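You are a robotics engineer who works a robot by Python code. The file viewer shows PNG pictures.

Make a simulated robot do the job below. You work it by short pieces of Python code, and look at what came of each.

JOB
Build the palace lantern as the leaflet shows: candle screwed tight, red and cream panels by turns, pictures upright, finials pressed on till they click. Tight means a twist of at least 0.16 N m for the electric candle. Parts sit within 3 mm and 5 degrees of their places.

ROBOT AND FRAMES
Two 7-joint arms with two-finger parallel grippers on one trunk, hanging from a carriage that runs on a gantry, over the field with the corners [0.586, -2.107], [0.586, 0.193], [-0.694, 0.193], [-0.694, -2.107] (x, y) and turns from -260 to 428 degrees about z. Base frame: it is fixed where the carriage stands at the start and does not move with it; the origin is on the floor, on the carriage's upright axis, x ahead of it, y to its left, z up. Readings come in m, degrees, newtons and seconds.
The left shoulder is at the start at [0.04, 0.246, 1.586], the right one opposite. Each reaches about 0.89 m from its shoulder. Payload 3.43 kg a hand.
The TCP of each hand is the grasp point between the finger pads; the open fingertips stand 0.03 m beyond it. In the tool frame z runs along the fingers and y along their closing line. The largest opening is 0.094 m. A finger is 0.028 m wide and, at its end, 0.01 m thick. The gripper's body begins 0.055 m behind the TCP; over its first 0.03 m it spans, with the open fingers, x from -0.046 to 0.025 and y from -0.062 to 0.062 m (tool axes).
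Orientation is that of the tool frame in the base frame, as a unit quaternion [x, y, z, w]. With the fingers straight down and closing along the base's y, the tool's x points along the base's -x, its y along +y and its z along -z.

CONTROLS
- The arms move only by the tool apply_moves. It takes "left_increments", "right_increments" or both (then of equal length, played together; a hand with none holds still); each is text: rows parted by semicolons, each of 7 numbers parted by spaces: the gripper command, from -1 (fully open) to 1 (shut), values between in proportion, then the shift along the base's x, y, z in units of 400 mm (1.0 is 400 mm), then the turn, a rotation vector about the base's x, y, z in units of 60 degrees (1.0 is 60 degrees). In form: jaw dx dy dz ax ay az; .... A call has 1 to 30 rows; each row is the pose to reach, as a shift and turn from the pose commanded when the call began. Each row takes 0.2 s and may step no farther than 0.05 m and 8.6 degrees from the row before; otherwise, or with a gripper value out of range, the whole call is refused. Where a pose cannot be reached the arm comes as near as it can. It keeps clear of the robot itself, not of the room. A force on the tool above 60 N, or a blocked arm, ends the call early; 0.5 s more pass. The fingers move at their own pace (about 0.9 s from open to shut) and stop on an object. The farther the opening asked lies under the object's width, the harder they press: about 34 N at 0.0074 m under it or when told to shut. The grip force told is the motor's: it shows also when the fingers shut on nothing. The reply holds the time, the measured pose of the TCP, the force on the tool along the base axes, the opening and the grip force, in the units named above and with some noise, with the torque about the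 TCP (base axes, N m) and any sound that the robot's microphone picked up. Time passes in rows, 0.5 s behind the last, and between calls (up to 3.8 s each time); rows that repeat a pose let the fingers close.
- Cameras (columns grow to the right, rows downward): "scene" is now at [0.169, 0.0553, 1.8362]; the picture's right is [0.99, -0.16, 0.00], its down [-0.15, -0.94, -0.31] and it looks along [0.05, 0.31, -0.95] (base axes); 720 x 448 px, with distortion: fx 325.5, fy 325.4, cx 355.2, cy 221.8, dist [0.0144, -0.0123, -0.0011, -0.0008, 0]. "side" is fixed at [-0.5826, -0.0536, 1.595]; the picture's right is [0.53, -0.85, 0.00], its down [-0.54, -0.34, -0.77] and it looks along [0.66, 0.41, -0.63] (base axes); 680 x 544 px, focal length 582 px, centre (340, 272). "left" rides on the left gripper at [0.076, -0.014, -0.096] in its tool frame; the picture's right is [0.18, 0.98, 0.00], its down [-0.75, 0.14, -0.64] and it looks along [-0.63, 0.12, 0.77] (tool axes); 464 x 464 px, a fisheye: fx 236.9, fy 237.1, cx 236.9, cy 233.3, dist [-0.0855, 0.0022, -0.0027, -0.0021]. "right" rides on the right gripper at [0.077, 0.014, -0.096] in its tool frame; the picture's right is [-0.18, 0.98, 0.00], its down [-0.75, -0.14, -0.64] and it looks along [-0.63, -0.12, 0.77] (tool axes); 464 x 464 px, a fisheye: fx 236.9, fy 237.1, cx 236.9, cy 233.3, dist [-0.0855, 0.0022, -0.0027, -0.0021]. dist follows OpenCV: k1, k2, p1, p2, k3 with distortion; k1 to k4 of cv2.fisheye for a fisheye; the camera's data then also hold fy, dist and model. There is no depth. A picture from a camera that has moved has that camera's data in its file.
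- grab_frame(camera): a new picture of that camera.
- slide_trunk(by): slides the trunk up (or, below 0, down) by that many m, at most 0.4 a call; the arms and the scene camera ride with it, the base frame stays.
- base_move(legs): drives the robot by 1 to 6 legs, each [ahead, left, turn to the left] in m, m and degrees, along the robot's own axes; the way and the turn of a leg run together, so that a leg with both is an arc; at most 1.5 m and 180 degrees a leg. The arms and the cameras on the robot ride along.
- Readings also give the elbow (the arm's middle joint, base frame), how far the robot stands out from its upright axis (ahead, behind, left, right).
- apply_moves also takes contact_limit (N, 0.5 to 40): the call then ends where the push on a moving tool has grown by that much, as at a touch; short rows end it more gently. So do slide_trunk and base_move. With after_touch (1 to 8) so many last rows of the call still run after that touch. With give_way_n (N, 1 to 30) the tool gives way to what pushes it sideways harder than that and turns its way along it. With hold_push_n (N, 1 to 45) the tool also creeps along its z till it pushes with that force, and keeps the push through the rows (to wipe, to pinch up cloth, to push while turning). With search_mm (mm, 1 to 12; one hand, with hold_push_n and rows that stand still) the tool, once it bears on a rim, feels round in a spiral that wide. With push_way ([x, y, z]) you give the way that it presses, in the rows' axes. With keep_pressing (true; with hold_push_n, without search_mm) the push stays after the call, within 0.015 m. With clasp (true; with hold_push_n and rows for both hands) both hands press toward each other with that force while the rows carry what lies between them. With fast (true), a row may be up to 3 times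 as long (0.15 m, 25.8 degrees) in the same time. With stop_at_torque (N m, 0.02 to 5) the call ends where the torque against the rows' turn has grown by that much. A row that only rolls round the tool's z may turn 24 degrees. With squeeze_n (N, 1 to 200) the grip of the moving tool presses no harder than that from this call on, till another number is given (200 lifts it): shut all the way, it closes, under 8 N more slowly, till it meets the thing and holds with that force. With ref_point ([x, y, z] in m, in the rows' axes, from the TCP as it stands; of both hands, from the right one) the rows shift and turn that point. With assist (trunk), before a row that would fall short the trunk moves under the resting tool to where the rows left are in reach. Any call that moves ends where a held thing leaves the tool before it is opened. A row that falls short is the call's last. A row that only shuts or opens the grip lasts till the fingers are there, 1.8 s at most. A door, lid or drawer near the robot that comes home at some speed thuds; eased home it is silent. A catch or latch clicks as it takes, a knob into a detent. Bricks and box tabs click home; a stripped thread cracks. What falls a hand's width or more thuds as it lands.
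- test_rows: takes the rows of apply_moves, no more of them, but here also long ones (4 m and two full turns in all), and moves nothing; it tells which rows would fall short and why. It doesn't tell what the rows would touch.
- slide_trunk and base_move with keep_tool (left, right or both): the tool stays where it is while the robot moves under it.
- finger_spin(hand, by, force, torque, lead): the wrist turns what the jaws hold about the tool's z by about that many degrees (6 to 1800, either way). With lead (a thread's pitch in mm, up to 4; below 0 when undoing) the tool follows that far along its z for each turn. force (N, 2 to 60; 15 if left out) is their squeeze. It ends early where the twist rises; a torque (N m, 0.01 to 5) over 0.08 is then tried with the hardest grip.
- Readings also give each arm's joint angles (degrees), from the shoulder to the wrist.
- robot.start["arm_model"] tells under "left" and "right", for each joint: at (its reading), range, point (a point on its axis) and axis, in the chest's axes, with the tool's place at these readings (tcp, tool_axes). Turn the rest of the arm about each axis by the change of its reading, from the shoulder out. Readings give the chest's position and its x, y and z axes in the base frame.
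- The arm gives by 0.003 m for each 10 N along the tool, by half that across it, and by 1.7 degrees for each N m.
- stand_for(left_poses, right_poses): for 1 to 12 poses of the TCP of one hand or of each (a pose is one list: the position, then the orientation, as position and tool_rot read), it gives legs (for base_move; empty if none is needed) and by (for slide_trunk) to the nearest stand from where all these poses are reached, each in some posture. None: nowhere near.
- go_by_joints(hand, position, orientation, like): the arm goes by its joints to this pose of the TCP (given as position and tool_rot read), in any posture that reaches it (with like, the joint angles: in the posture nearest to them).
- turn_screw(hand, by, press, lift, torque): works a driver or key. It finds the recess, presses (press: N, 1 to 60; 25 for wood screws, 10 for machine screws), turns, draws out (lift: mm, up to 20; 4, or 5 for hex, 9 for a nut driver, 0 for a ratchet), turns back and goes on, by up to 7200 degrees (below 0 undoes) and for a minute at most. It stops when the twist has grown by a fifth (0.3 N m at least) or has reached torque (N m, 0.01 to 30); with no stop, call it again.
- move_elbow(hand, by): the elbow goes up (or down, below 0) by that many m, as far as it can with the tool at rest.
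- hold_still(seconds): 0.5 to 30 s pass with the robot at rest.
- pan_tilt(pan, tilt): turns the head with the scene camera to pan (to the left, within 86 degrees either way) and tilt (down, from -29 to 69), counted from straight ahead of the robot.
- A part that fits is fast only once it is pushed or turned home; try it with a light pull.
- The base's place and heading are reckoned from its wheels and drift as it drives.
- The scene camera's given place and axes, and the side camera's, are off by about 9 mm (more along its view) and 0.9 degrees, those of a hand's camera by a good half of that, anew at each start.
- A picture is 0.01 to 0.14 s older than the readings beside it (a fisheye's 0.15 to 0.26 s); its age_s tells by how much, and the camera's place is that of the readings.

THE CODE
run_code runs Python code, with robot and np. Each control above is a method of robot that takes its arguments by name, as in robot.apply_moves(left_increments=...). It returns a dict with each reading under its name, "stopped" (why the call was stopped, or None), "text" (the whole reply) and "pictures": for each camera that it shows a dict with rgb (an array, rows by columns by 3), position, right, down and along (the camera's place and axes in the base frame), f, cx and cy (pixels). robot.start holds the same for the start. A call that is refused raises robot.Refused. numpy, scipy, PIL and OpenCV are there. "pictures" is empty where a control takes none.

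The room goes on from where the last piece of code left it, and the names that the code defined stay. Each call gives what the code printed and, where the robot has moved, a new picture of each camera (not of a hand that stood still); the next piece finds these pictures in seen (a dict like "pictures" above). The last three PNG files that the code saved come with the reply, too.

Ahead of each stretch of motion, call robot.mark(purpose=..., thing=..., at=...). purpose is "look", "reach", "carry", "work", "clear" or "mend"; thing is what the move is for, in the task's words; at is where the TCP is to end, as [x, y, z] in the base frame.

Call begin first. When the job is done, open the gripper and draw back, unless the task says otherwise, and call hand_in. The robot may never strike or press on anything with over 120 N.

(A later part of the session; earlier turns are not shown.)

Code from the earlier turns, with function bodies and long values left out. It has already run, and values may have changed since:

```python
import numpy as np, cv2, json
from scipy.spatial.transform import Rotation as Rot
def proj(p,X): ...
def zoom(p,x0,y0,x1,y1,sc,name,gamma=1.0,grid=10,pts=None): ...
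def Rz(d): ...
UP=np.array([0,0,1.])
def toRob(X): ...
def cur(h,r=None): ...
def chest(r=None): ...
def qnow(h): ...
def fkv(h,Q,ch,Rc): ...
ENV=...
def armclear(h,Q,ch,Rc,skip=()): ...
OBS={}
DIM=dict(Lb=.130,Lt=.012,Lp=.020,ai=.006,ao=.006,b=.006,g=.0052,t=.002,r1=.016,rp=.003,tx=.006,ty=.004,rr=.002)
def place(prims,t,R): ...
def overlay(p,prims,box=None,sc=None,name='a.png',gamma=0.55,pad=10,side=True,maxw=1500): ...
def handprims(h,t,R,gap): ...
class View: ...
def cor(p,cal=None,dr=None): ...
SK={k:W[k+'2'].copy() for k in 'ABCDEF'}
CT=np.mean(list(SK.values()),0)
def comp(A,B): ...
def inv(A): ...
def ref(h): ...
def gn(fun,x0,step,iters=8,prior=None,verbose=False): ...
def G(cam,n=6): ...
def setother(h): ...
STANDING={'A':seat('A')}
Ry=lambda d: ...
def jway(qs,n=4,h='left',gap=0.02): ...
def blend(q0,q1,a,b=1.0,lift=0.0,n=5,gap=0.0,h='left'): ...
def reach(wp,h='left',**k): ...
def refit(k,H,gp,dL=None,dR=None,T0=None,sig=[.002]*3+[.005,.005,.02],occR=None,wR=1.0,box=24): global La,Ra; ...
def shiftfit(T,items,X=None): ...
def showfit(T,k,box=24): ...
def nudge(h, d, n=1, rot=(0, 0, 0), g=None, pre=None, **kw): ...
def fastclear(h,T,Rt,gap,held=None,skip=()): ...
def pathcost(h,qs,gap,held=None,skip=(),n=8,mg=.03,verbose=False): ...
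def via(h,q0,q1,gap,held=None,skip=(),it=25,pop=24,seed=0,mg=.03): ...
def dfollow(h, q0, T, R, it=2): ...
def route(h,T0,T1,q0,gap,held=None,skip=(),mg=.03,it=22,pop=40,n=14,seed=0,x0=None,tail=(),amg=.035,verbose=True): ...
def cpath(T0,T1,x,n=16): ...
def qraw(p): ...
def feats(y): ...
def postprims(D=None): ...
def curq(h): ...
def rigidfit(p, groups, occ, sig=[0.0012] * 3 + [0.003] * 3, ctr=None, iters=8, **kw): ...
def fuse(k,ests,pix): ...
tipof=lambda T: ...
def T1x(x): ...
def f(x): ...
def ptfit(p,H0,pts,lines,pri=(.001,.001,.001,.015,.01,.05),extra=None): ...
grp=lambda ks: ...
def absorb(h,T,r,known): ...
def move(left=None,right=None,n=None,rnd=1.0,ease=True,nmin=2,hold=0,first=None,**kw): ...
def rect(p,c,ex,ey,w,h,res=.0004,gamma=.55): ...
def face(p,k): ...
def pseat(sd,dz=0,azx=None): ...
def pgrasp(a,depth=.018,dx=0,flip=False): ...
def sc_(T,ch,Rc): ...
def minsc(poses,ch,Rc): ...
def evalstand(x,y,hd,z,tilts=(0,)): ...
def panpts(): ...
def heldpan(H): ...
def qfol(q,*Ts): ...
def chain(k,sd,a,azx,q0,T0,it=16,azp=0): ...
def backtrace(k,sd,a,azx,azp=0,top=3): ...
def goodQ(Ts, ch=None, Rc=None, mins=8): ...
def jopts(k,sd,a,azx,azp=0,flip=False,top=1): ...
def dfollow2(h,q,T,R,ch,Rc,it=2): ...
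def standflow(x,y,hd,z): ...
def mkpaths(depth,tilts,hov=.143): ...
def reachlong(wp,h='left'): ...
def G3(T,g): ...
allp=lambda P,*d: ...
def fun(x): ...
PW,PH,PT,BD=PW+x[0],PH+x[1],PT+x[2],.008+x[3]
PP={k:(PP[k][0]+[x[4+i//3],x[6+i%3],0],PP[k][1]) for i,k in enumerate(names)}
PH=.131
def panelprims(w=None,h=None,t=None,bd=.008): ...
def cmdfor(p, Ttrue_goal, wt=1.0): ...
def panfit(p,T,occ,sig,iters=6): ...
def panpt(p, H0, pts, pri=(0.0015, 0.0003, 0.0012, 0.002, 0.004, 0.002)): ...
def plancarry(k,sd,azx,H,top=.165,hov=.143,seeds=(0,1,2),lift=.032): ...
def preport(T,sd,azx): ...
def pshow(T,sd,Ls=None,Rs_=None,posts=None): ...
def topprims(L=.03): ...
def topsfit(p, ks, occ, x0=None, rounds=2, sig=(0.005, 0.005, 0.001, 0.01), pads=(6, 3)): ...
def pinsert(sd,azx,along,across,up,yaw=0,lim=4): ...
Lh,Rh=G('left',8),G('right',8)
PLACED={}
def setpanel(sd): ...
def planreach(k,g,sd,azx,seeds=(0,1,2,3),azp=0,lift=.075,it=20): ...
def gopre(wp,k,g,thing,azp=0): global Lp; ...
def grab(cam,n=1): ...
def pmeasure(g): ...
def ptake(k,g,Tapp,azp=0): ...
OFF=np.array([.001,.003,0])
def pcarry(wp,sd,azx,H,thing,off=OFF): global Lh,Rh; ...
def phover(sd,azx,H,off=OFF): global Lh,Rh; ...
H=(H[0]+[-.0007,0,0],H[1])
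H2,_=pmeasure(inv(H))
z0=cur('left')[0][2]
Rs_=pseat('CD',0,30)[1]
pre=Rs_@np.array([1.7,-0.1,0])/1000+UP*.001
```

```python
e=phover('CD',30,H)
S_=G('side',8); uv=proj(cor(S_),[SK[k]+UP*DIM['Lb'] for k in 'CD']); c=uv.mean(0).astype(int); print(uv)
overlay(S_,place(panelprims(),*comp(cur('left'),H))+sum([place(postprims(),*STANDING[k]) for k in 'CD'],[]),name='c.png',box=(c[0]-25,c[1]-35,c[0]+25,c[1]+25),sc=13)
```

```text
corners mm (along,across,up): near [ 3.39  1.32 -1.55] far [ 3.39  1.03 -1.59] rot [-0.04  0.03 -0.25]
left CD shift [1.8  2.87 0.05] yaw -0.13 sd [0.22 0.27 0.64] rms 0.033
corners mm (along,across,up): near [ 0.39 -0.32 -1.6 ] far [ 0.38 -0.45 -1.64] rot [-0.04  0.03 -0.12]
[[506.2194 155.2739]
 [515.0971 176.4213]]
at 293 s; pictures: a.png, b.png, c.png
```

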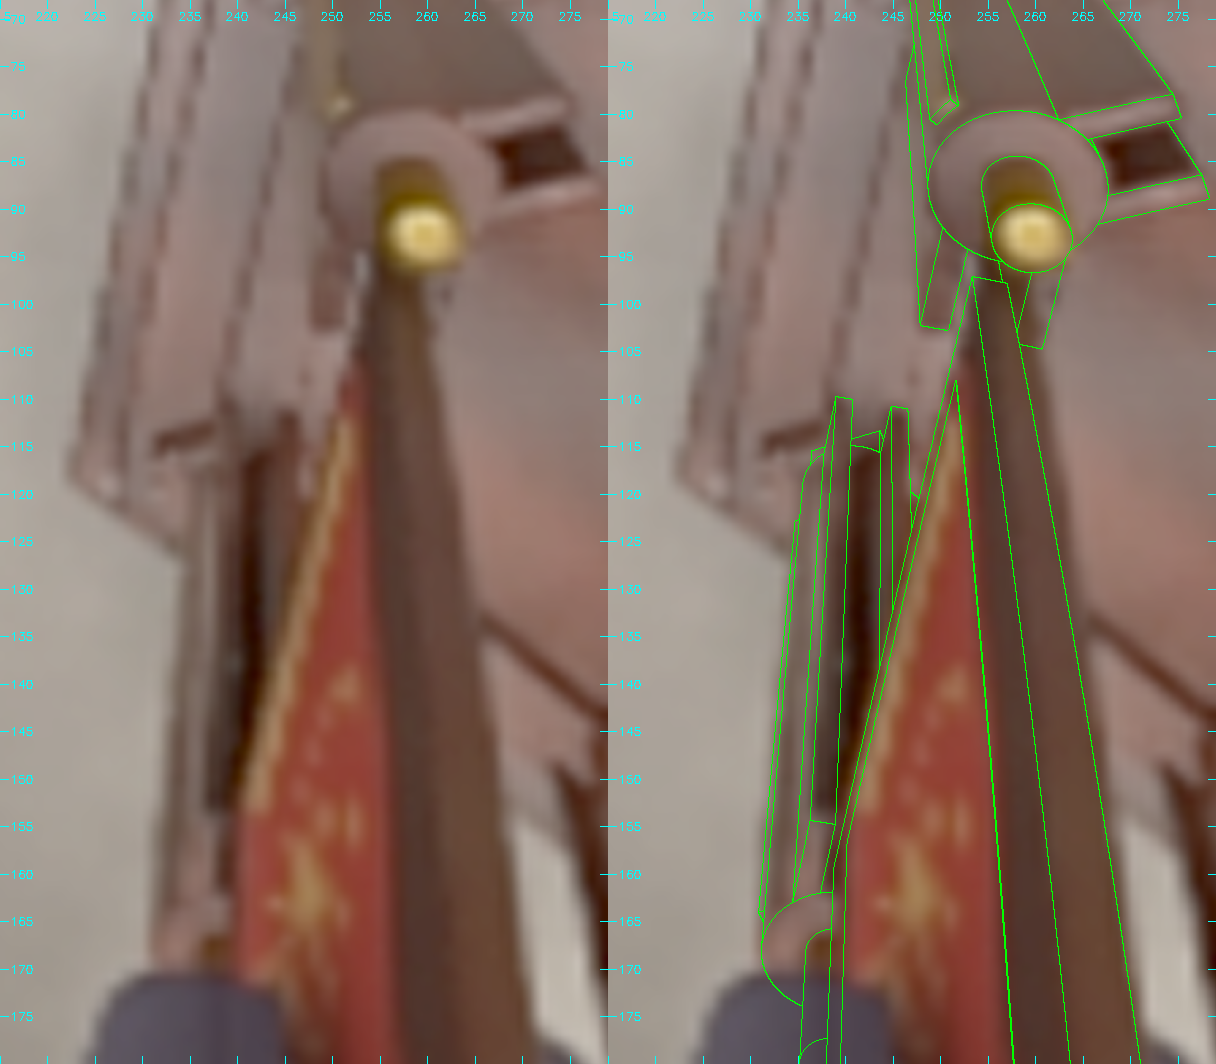

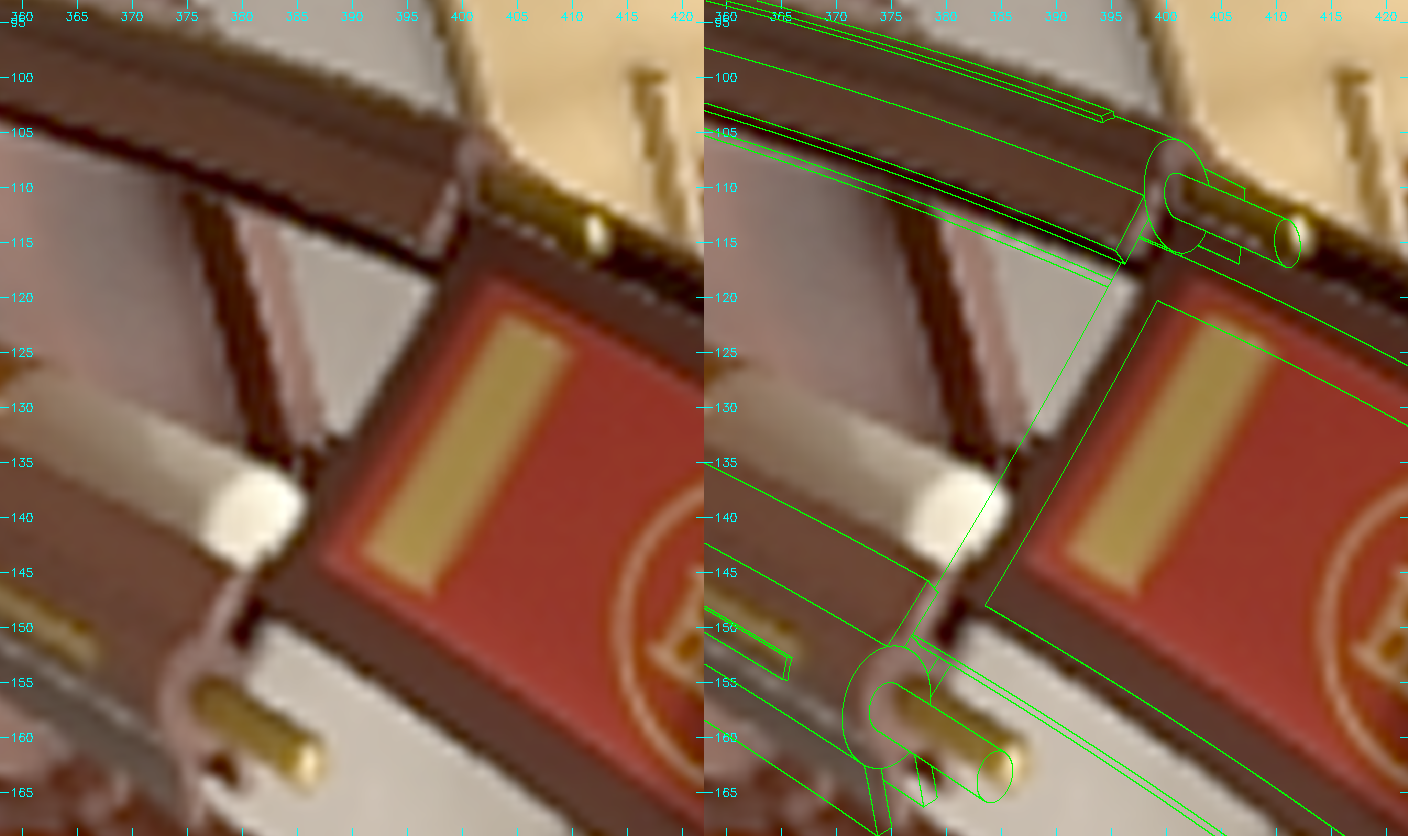

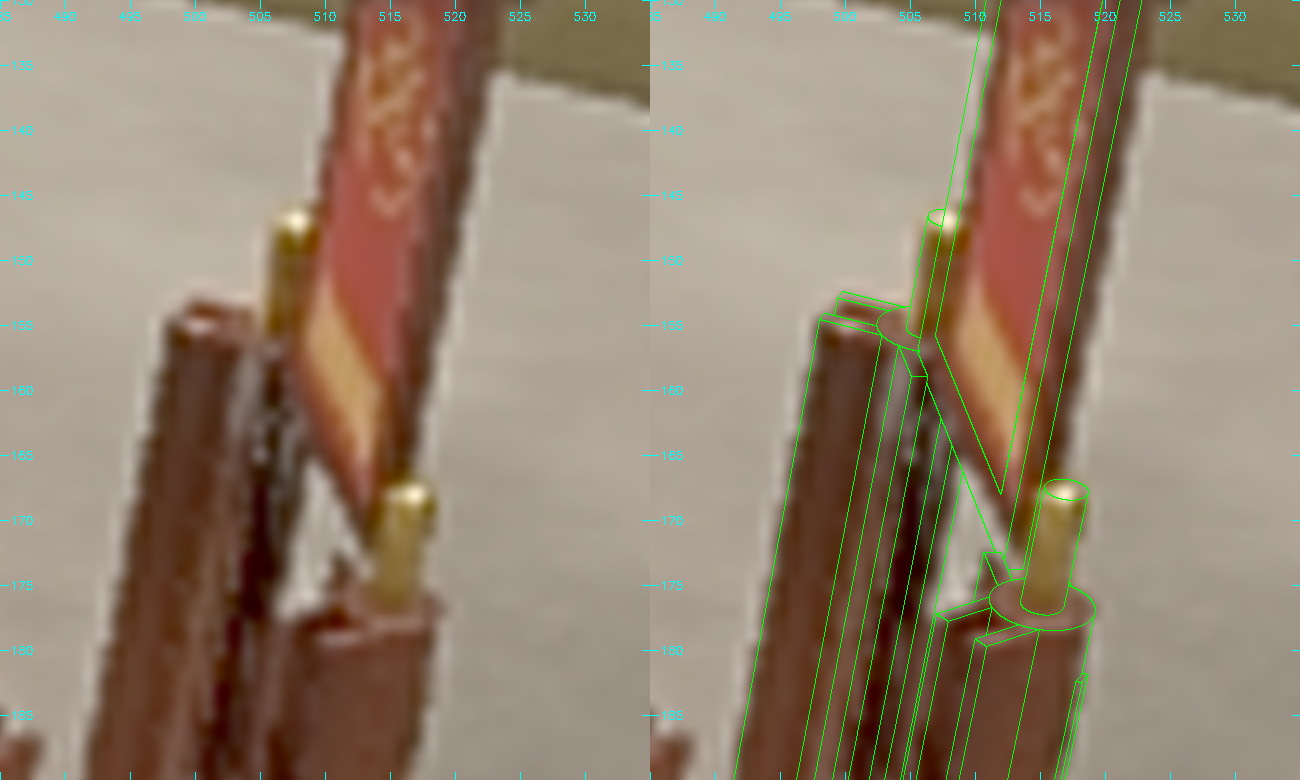

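```python
Tt=cur('left'); T0=comp(Tt,H)
Lh,Rh=G('left',10),G('right',10)
D2=rigidfit(Lh,[place(panelprims(),*T0)],handprims('left',*Tt,.004),sig=[.002,.0006,.001,.004,.04,.004],ctr=Tt[0],pad=4,grow=2,iters=10); T1=comp(D2,T0)
preport(T1,'CD',30)
overlay(Lh,place(panelprims(),*T1),name='a.png',box=(220,70,300,225),sc=6.5)
uv=proj(cor(Rh),[T1[0],T1[0]+UP*PH]); print(uv)
overlay(Rh,place(panelprims(),*T1)+sum([place(postprims(),*STANDING[k]) for k in 'CD'],[]),name='b.png',box=(350,90,464,230),sc=7)
```

```text
rigid [-0.85 -0.73  0.69] [-0.4   0.75 -0.4 ] sd [0.3  0.34 0.6 ] rms 0.041
corners mm (along,across,up): near [ 0.6   1.42 -0.38] far [ 0.59  0.67 -1.39] rot [-0.    0.88 -0.65]
[[389.3854 130.8575]
 [465.2263 182.4221]]
at 293 s; pictures: a.png, b.png
```

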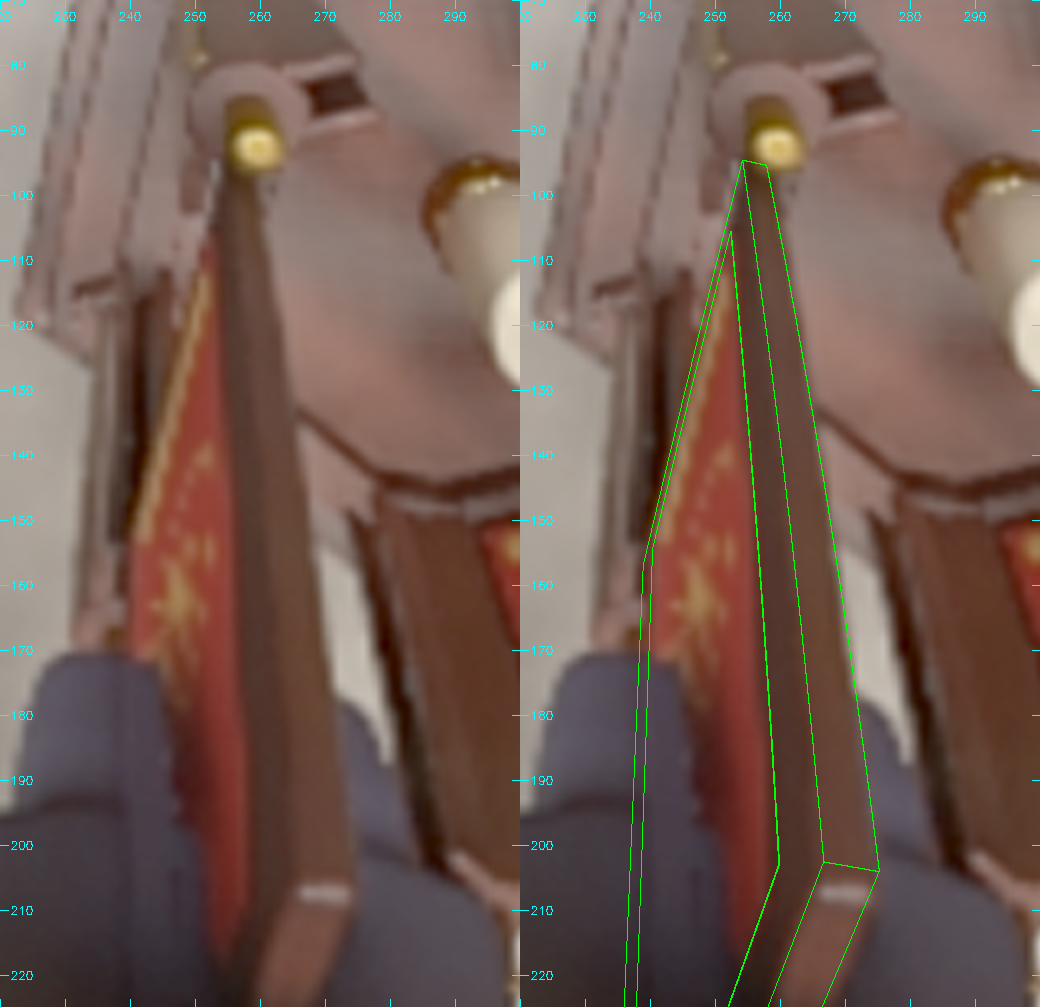

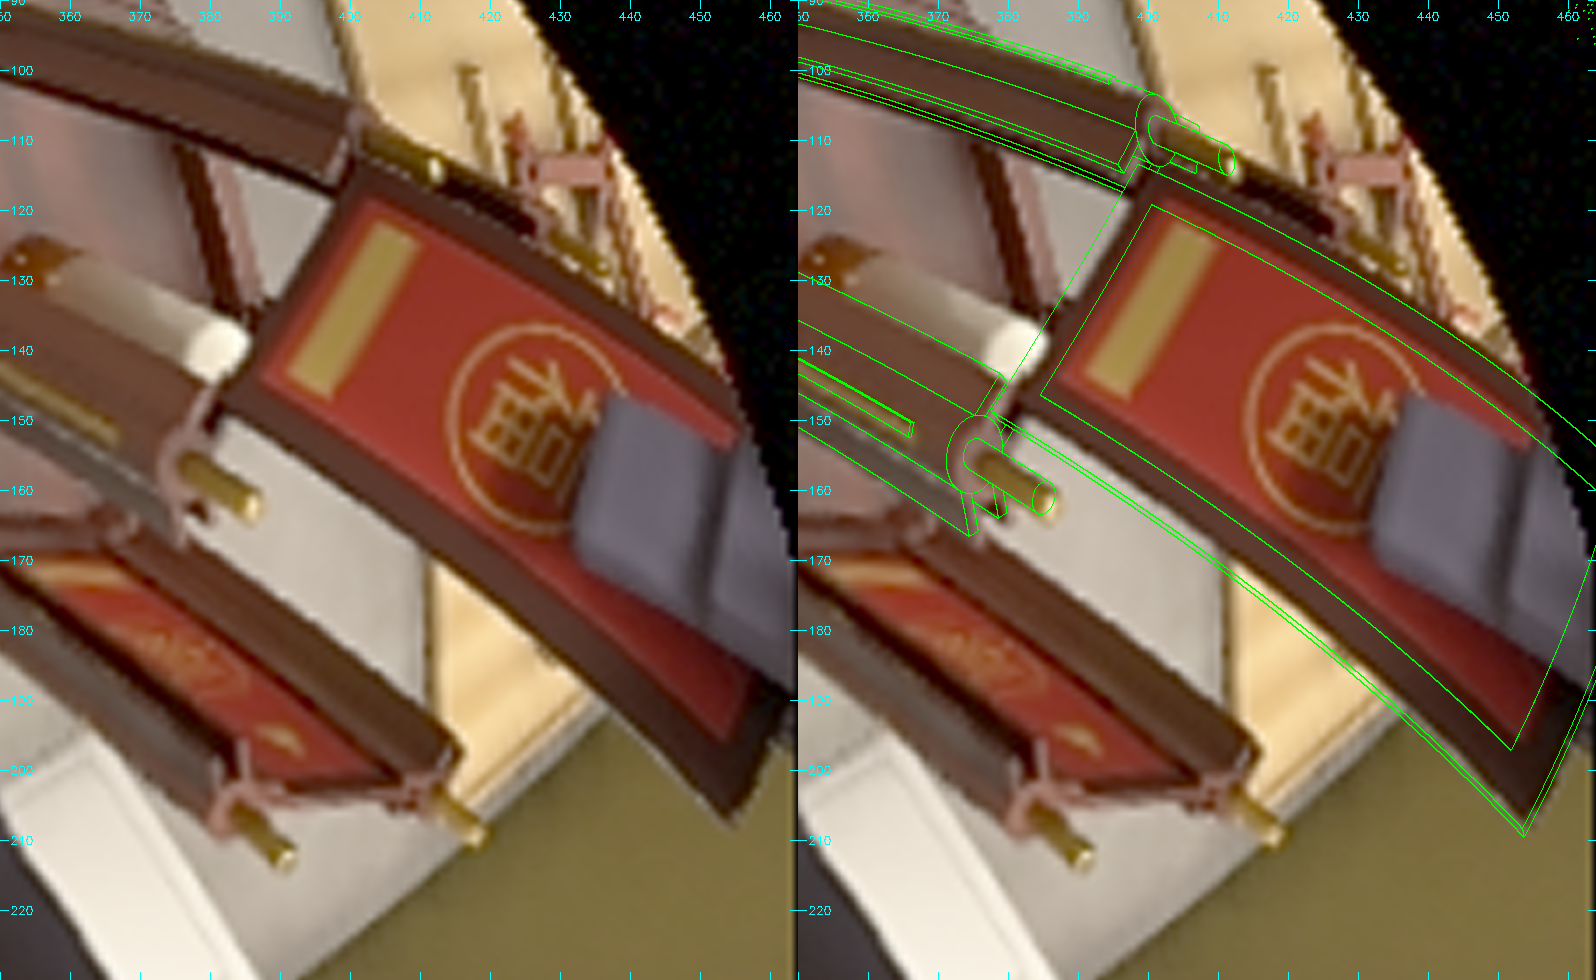

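```python
Tt=cur('left'); T1=comp(Tt,H)
occR=place(panelprims(),*T1)+handprims('left',*Tt,.004)+sum([place(panelprims(),*PLACED[s]) for s in PLACED],[])
DR_=rigidfit(Rh,[place(postprims(),*STANDING[k]) for k in 'ABCD'],occR,sig=[.003]*3+[.004]*3,ctr=np.r_[CT[:2],1.03],pad=3,grow=2,iters=8,keep=lambda U,V:U>345)
Pc={k:comp(DR_,STANDING[k]) for k in 'ABCDEF'}
DR2,x=topsfit(Rh,'CD',occR,np.zeros(4),sig=(.003,.003,.003,.003))
Pc2={k:comp(DR2,STANDING[k]) for k in 'CD'}
def pfit(p,D_,sd,azx,y0,occ,free=(0,2,4),sig=None,pads=(5,3,2),dims=False):
    S0=comp(D_,pseat(sd,DIM['Lb'],azx)); y=np.array(y0,float)
    def tf(y): return comp(S0,(y[:3],Rot.from_rotvec(y[3:6]).as_matrix()))
    pp=lambda y: panelprims(PW+y[6],PH+y[7],None,.008+y[8])
    sg=np.full(9,1e-6); sg[list(free)]=np.array([.005,.005,.005,.05,.05,.05,.002,.002,.002])[list(free)]
    y00=y.copy()
    for pad in pads:
        v=View(p,place(pp(y),*tf(y)),occ=occ,pad=pad,grow=2)
        y,sd_,cst,rms=gn(lambda z:v.res(place(pp(z),*tf(z))),y,[.0004]*3+[.003]*3+[.0004]*3,6,(y00,sg))
    print(p['cam'],'pos',(y[:3]*1000).round(2),'rot',np.degrees(y[3:6]).round(2),'dims',(y[6:]*1000).round(2),'rms %.3f'%rms); return y,tf(y),pp(y)
occ2=handprims('left',*Tt,.004)+sum([place(postprims(),*Pc2[k]) for k in 'CD'],[])
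y,Tf,pr=pfit(Rh,DR2,'CD',30,[-.003,0,.001,0,.02,0,0,0,0],occ2,free=(0,2,4,6,7,8))
overlay(Rh,place(pr,*Tf)+sum([place(postprims(),*Pc2[k]) for k in 'CD'],[]),name='b.png',box=(360,90,464,215),sc=8)
```

```text
rigid [0.16 1.33 2.23] [ 0.13 -0.17 -0.29] sd [0.3  0.31 0.39] rms 0.048
right CD shift [-1.38  2.04  0.94] yaw 0.03 sd [0.69 0.58 0.77] rms 0.074
right pos [-3.33 -0.   -0.08] rot [-0.    1.84 -0.  ] dims [-0.63 -0.39  0.33] rms 0.074
at 293 s; pictures: b.png
```

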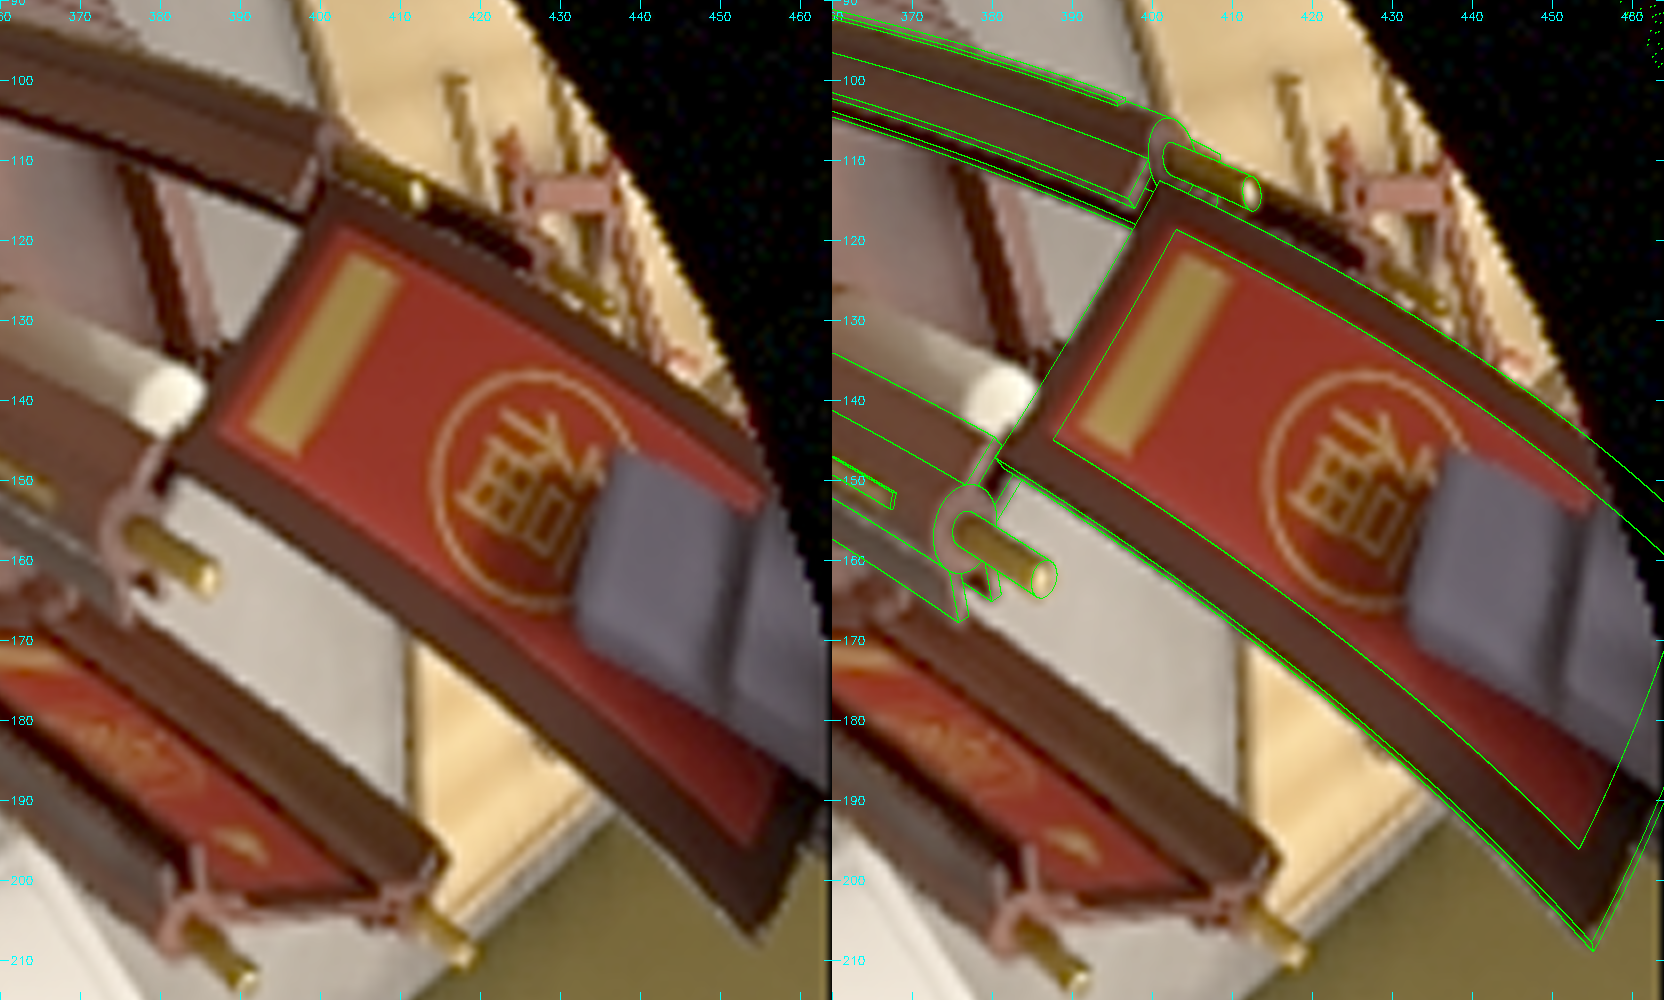

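```python
robot.mark(purpose='mend',thing='red panel',at=[float(v) for v in toRob(cur('left')[0]+UP*.003)])
Rs_=pseat('CD',0,30)[1]
r=nudge('left',Rs_@np.array([-.0003,0,.0035]),2,rot=Rs_@np.array([0,-1.84,0.15]))
# new hold from the two cameras
yy=y.copy()
def rfit(sd,azx,y0,free=(0,2,4)):
    global Rh,DR2
    Rh=G('right',10); Tt=cur('left'); S0=pseat(sd,DIM['Lb'],azx); T=comp(comp(DR2,S0),(np.array(y0[:3]),Rot.from_rotvec(y0[3:6]).as_matrix()))
    occR=place(panelprims(),*T)+handprims('left',*Tt,.004)+sum([place(panelprims(),*PLACED[s]) for s in PLACED],[])
    DR2,x=topsfit(Rh,sd,occR,[-.001,.002,.001,0],sig=(.003,.003,.003,.003)); ps=sum([place(postprims(),*comp(DR2,STANDING[k])) for k in sd],[])
    y,Tf,pr=pfit(Rh,DR2,sd,azx,y0,handprims('left',*Tt,.004)+ps+sum([place(panelprims(),*PLACED[s]) for s in PLACED],[]),free=free)
    uv=proj(cor(Rh),[SK[k]+UP*DIM['Lb'] for k in sd]); c=uv.mean(0).astype(int)
    overlay(Rh,place(pr,*Tf)+ps,name='b.png',box=(c[0]-25,c[1]-38,c[0]+45,c[1]+45),sc=10); return y
y=rfit('CD',30,[0,0,.0035,0,0,0,-.0005,0,.0003])
Lh=G('left',10); Tt=cur('left'); T=comp(Tt,H)
occ=place(panelprims(),*T)+handprims('left',*Tt,.004)+sum([place(panelprims(),*PLACED[s]) for s in PLACED],[])
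DL_,x=topsfit(Lh,'CD',occ,np.r_[OFF,0],sig=(.005,.005,.0007,.01)); ps=sum([place(postprims(),*comp(DL_,STANDING[k])) for k in 'CD'],[])
yl,Tf,pr=pfit(Lh,DL_,'CD',30,y,handprims('left',*Tt,.004),free=(0,1,3,5))
uv=proj(cor(Lh),[SK[k]+UP*DIM['Lb'] for k in 'CD']); c=uv.mean(0).astype(int); overlay(Lh,place(pr,*Tf)+ps,name='a.png',box=(c[0]-32,c[1]-56,c[0]+32,c[1]+90),sc=8)
```

```text
t 293.9 stopped: None
  left [0.4619, 0.2011, 1.1451] F [0.4, -0.2, 0.3] T [-0.03, -0.03, 0.01] gap 0.0076 grip 25.9 q [70.2, 20.2, -101.8, 99.6, -66.3, -30.4, 139.7]
  left joints allow a turn about the tool's z of: [330.0, -40.0] | chest position: [0.2602, -0.1594, 1.6023]
  moved mm [-0.2  0.4  4. ]
right CD shift [-1.14  1.8   1.03] yaw 0.01 sd [0.59 0.52 0.66] rms 0.073
right pos [ 0.66 -0.    3.78] rot [ 0.    0.17 -0.  ] dims [-0.5  0.   0.3] rms 0.077
left CD shift [1.93 1.47 0.04] yaw -0.06 sd [0.2  0.26 0.63] rms 0.034
left pos [-1.09  0.28  3.78] rot [-0.19  0.17 -0.61] dims [-0.5 -0.   0.3] rms 0.039
at 294 s; pictures: scene, left, side, b.png, a.png
```

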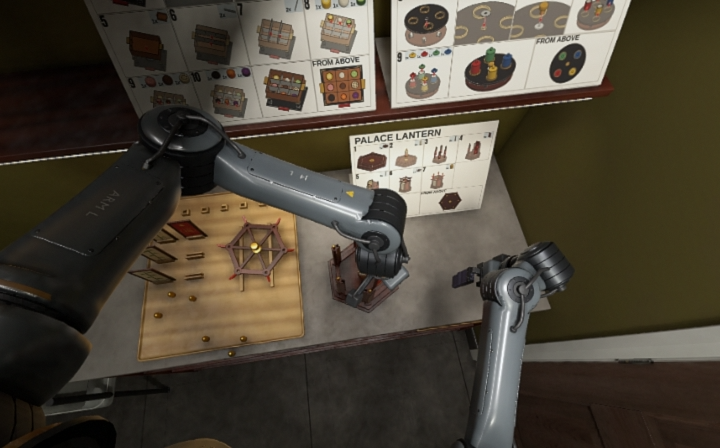

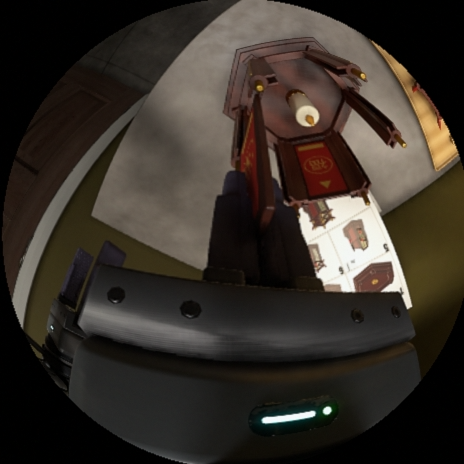

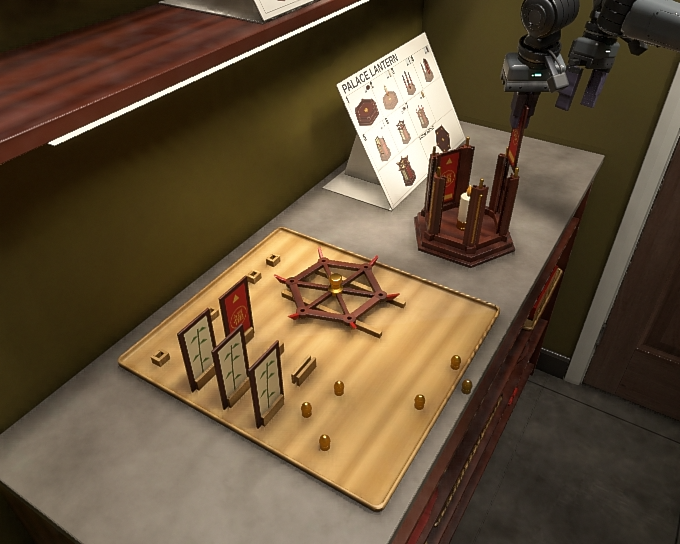

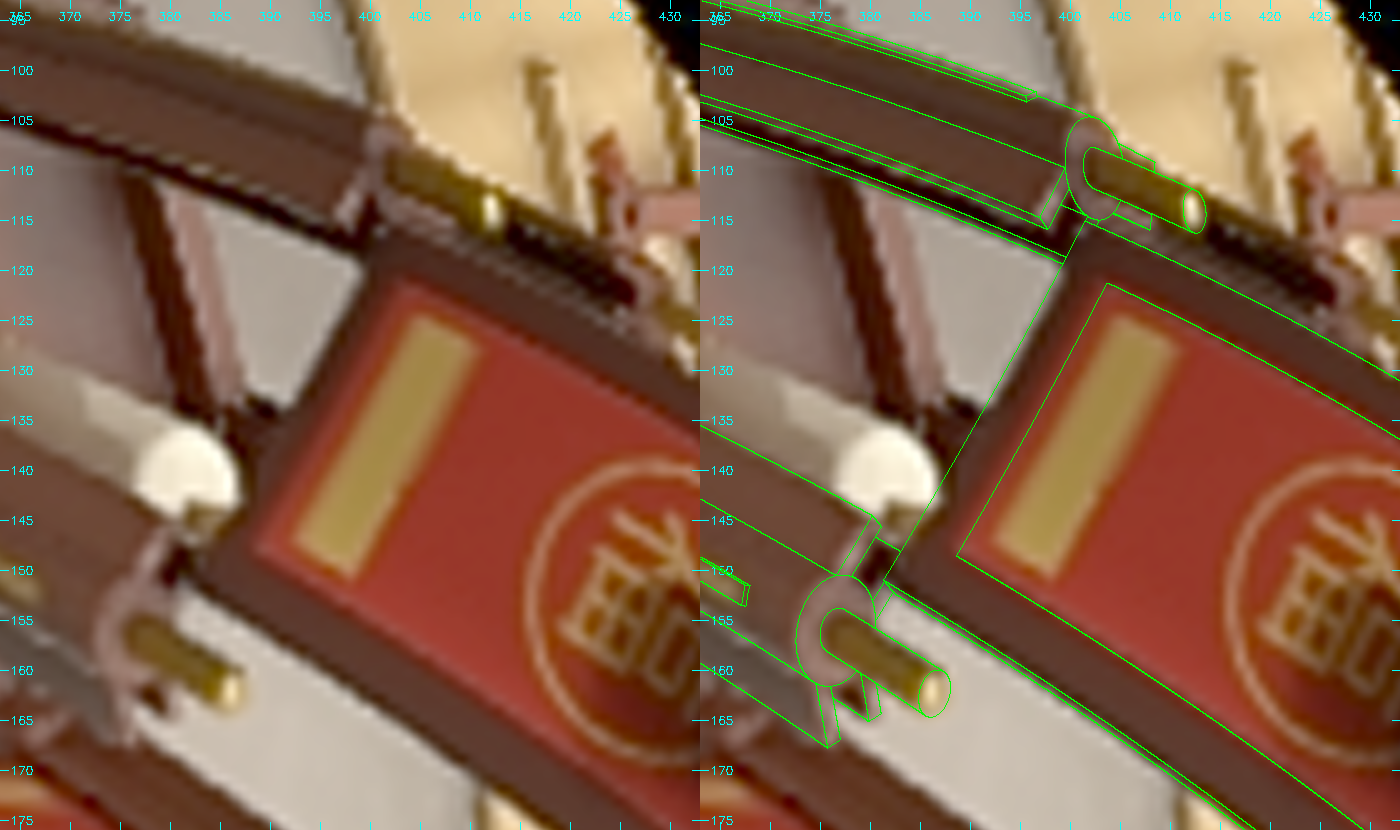

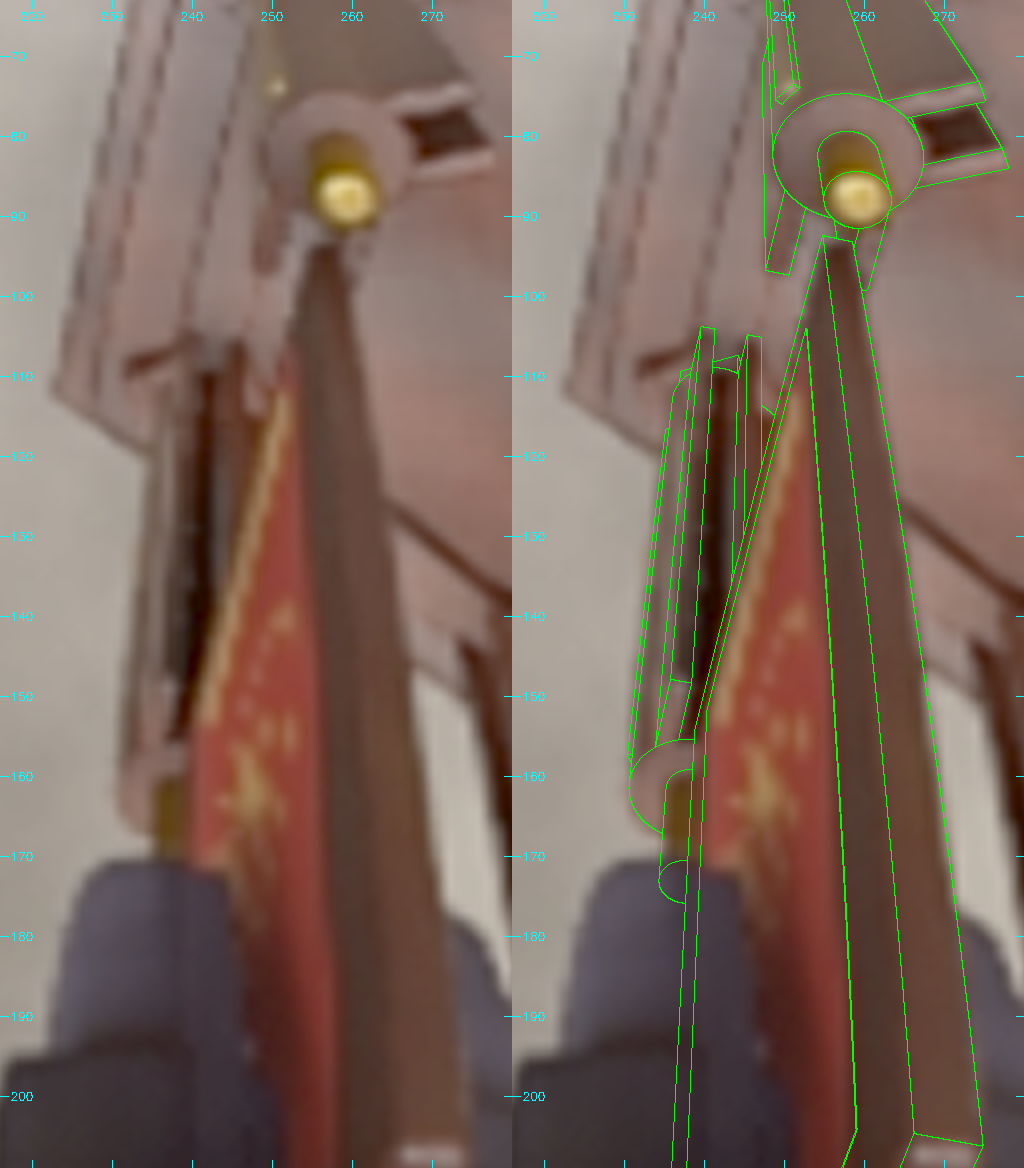

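```python
robot.mark(purpose='work',thing='red panel',at=[float(v) for v in toRob(comp(pseat('CD',0,30),inv(H))[0])])
z0=cur('left')[0][2]
r=nudge('left',[0,0,-(DIM['Lb']+.010)],20,pre=Rs_@np.array([0.2,-0.4,0])/1000,rot=(0,0,0.4),contact_limit=4)
print('travel',z0-cur('left')[0][2])
```

```text
t 300.5 stopped: stopped in row 22 (left hand): the force on the tool changed by as much as was asked; the commanded pose now lies on the row's line, as far along as the tool got
  left [0.4631, 0.2009, 1.0107] F [0.1, -0.2, 1.1] T [0.02, 0.0, -0.01] gap 0.0076 grip 26.4 q [59.0, 14.7, -109.9, 79.6, -46.0, -31.5, 122.9]
  left joints allow a turn about the tool's z of: [320.0, -200.0] | chest position: [0.2602, -0.1593, 1.6021]
  moved mm [   1.2   -0.2 -134.4]
travel 0.13440000000000007
at 300 s; pictures: scene, left, side
```

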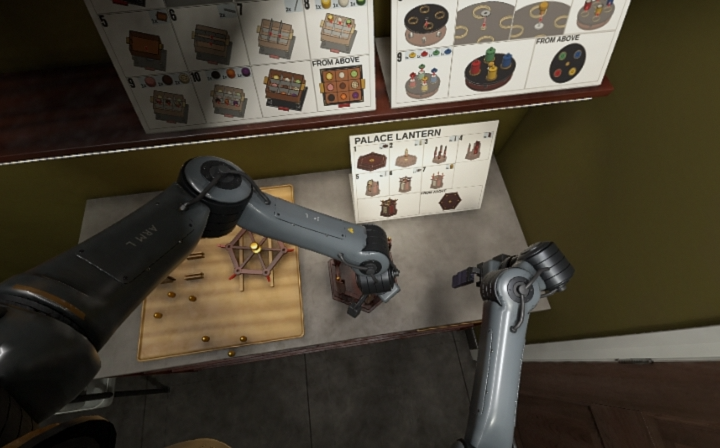

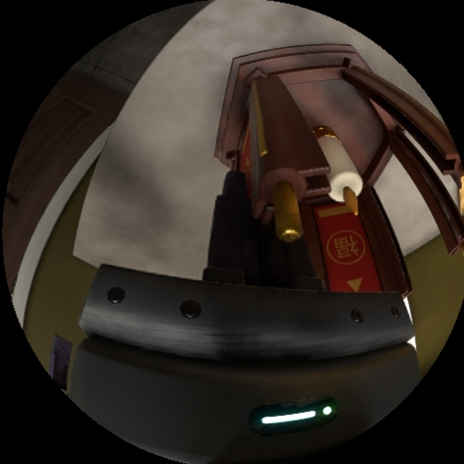

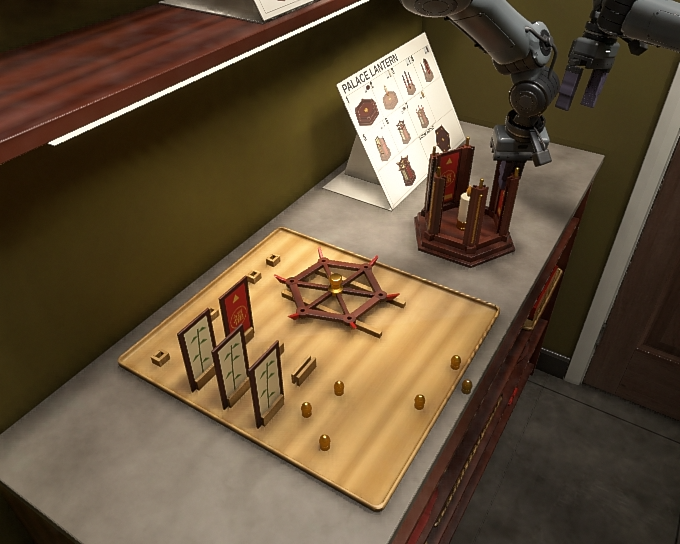

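```python
setpanel('CD')
print(qnow('left'), PP, list(OBS))
```

```text
[  59.    14.7 -109.9   79.6  -46.   -31.5  122.9] {'red1': (array([-0.078 ,  0.4596,  0.8637]), array([[1., 0., 0.],
       [0., 1., 0.],
       [0., 0., 1.]])), 'red2': (array([-0.078 ,  0.3955,  0.8637]), array([[1., 0., 0.],
       [0., 1., 0.],
       [0., 0., 1.]])), 'red3': (array([-0.078 ,  0.3306,  0.8637]), array([[1., 0., 0.],
       [0., 1., 0.],
       [0., 0., 1.]])), 'cream1': (array([-0.1682,  0.4596,  0.8637]), array([[1., 0., 0.],
       [0., 1., 0.],
       [0., 0., 1.]])), 'cream2': (array([-0.1682,  0.3955,  0.8637]), array([[1., 0., 0.],
       [0., 1., 0.],
       [0., 0., 1.]])), 'cream3': (array([-0.1682,  0.3306,  0.8637]), array([[1., 0., 0.],
       [0., 1., 0.],
       [0., 0., 1.]]))} ['table', 'tray', 'wall', 'shelf', 'leaf', 'leaf2', 'cream1', 'cream2', 'cream3', 'red1', 'knob', 'base', 'candle', 'flame', 'fin1', 'fin2', 'f3', 'f4', 'f5', 'f6', 'crown0', 'crtip0', 'spoke0', 'crown1', 'crtip1', 'spoke1', 'crown2', 'crtip2', 'spoke2', 'crown3', 'crtip3', 'spoke3', 'crown4', 'crtip4', 'spoke4', 'crown5', 'crtip5', 'spoke5', 'rail1', 'rail2', 'hold0', 'hold1', 'hold2', 'hold3', 'hold4', 'hold5', 'postA', 'pinA', 'oth_f', 'oth_b', 'oth_c', 'postB', 'pinB', 'rimB', 'rimL', 'rack-0.17_0.46', 'rack-0.17_0.40', 'rack-0.17_0.33', 'rack-0.07_0.46', 'rack-0.07_0.40', 'rack-0.07_0.33', 'postC', 'pinC', 'postD', 'pinD', 'postE', 'pinE', 'postF', 'pinF', 'panAB', 'panCD']
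at 300 s; pictures: none, as the robot has not moved
```

```python
print(ENV)
for a in (10,15):
    gn_=pgrasp(a,.048,.005)
    t1,R1=ref('left'); Tl=(t1+UP*.075,R1); Tg=comp((PP['red1'][0],Rz(0)),gn_); Tp=(Tg[0]+UP*.062,Tg[1]); setother('left')
    rw,bx,Q=route('left',Tl,Tp,qfol(qnow('left'),(t1+UP*.04,R1),Tl),.022,tail=[Tg],it=20,seed=0,mg=.025,amg=.03); print(Q[::2].round())
```

```text
{'table': ([-0.49, 0.07, 0], [0.97, 0.7, 0.862]), 'wall': ([-2, 0.652, 0], [2, 1.2, 3]), 'shelf': ([-0.45, 0.445, 1.315], [1.0, 0.7, 1.37]), 'cards': ([0.03, 0.45, 1.36], [1, 0.7, 1.7]), 'panels': ([-0.2, 0.325, 0.85], [-0.04, 0.467, 0.992]), 'leaf': ([0.43, 0.44, 0.85], [0.82, 0.66, 1.0]), 'leaf2': ([0.43, 0.49, 1.0], [0.82, 0.66, 1.16]), 'lantern': ([0.33, 0.17, 0.85], [0.53, 0.365, 1.05])}
len 0.61 turn 37 dj 114 hand -0.000 env -0.044 body 0.205 lim 26 j2 26 pen 2.27 qend [  51.   63. -121.   53.  -16.   25.   44.]
[[  67.   26. -105.   96.  -56.  -27.  124.]
 [  69.   38. -106.  100.  -53.  -18.  111.]
 [  70.   48. -108.  103.  -50.  -14.  101.]
 [  70.   57. -110.  104.  -46.  -11.   91.]
 [  69.   67. -112.  103.  -41.   -8.   79.]
 [  68.   74. -115.   97.  -35.   -2.   64.]
 [  65.   77. -118.   81.  -30.   10.   46.]
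 [  51.   63. -121.   53.  -16.   25.   44.]]
len 0.62 turn 37 dj 117 hand -0.000 env -0.041 body 0.206 lim 27 j2 26 pen 2.21 qend [  48.   63. -120.   50.  -10.   31.   45.]
[[  67.   26. -105.   96.  -57.  -27.  126.]
 [  69.   37. -105.  100.  -54.  -19.  116.]
 [  70.   47. -106.  102.  -51.  -15.  107.]
 [  69.   56. -108.  103.  -46.  -13.   96.]
 [  67.   65. -111.  101.  -39.   -9.   83.]
 [  65.   73. -114.   95.  -32.   -2.   66.]
 [  62.   76. -118.   79.  -25.   13.   47.]
 [  48.   63. -120.   50.  -10.   31.   45.]]
at 300 s; pictures: none, as the robot has not moved
```

```python
gn_=pgrasp(10,.048,.005); Tg=comp((PP['red1'][0],Rz(0)),gn_); Tp=(Tg[0]+UP*.062,Tg[1])
t1,R1=ref('left')
def jscan(q0,Tp,tails,gap=.022,held=None,skip=(),n=24,top=5,mins=8):
    res=[]
    for q,s in goodQ([Tp]+tails,mins=mins):
        Q=q0+(q-q0)*np.linspace(0,1,n)[:,None]; T,Rt,P,A=fkv('left',Q,*chest()); env,body,mg=armclear('left',Q,*chest(),skip=('lantern',))
        hc=fastclear('left',T,Rt,gap,held,skip); d=T[-1]-T[0]; a=np.clip((T-T[0])@d/(d@d),0,1); dev=np.linalg.norm(T-T[0]-a[:,None]*d,axis=1).max()
        res.append((min(env.min(),hc[1:-1].min()+.01,.04)-np.abs(q-q0).max()*1e-4,q,s,env.min(),body.min(),hc[1:-1].min(),dev,min(T[0,2],T[-1,2])-T[:,2].min(),T[:,2].max()))
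    res.sort(key=lambda r:-r[0])
    for r in res[:top]: print(r[1].round(),'sc %.0f env %.3f body %.3f hand %.3f dev %.3f sink %.3f zmax %.3f'%r[2:])
    return res
for lift in (.075,.10):
    Tl=(t1+UP*lift,R1); q0=qfol(qnow('left'),(t1+UP*.04,R1),Tl); print(lift,q0.round())
    res=jscan(q0,Tp,[Tg])
```

```text
0.075 [  65.   18. -105.   92.  -58.  -33.  132.]
[ 11.  22.  64.  56. -64. -81. -59.] sc 15 env -0.087 body 0.172 hand -0.027 dev 0.315 sink 0.000 zmax 1.233
[ 12.  19.  67.  59. -56. -85. -68.] sc 19 env -0.102 body 0.166 hand -0.027 dev 0.343 sink 0.000 zmax 1.260
[ 13.  17.  68.  62. -48. -87. -77.] sc 20 env -0.106 body 0.160 hand -0.027 dev 0.364 sink 0.000 zmax 1.280
[ 14.  15.  68.  64. -40. -88. -84.] sc 20 env -0.117 body 0.153 hand -0.027 dev 0.381 sink 0.000 zmax 1.296
[ 14.  14.  68.  66. -32. -89. -92.] sc 20 env -0.126 body 0.147 hand -0.027 dev 0.395 sink 0.000 zmax 1.309
0.1 [  67.   19. -103.   95.  -62.  -33.  135.]
[ 11.  22.  64.  56. -64. -81. -59.] sc 15 env -0.097 body 0.174 hand -0.027 dev 0.321 sink 0.000 zmax 1.256
[ 12.  19.  67.  59. -56. -85. -68.] sc 19 env -0.106 body 0.168 hand -0.027 dev 0.348 sink 0.000 zmax 1.284
[ 13.  17.  68.  62. -48. -87. -77.] sc 20 env -0.121 body 0.160 hand -0.027 dev 0.369 sink 0.000 zmax 1.304
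[ 14.  15.  68.  64. -40. -88. -84.] sc 20 env -0.127 body 0.153 hand -0.027 dev 0.385 sink 0.000 zmax 1.320
[ 14.  14.  68.  66. -32. -89. -92.] sc 20 env -0.126 body 0.147 hand -0.027 dev 0.399 sink 0.000 zmax 1.334
at 300 s; pictures: none, as the robot has not moved
```

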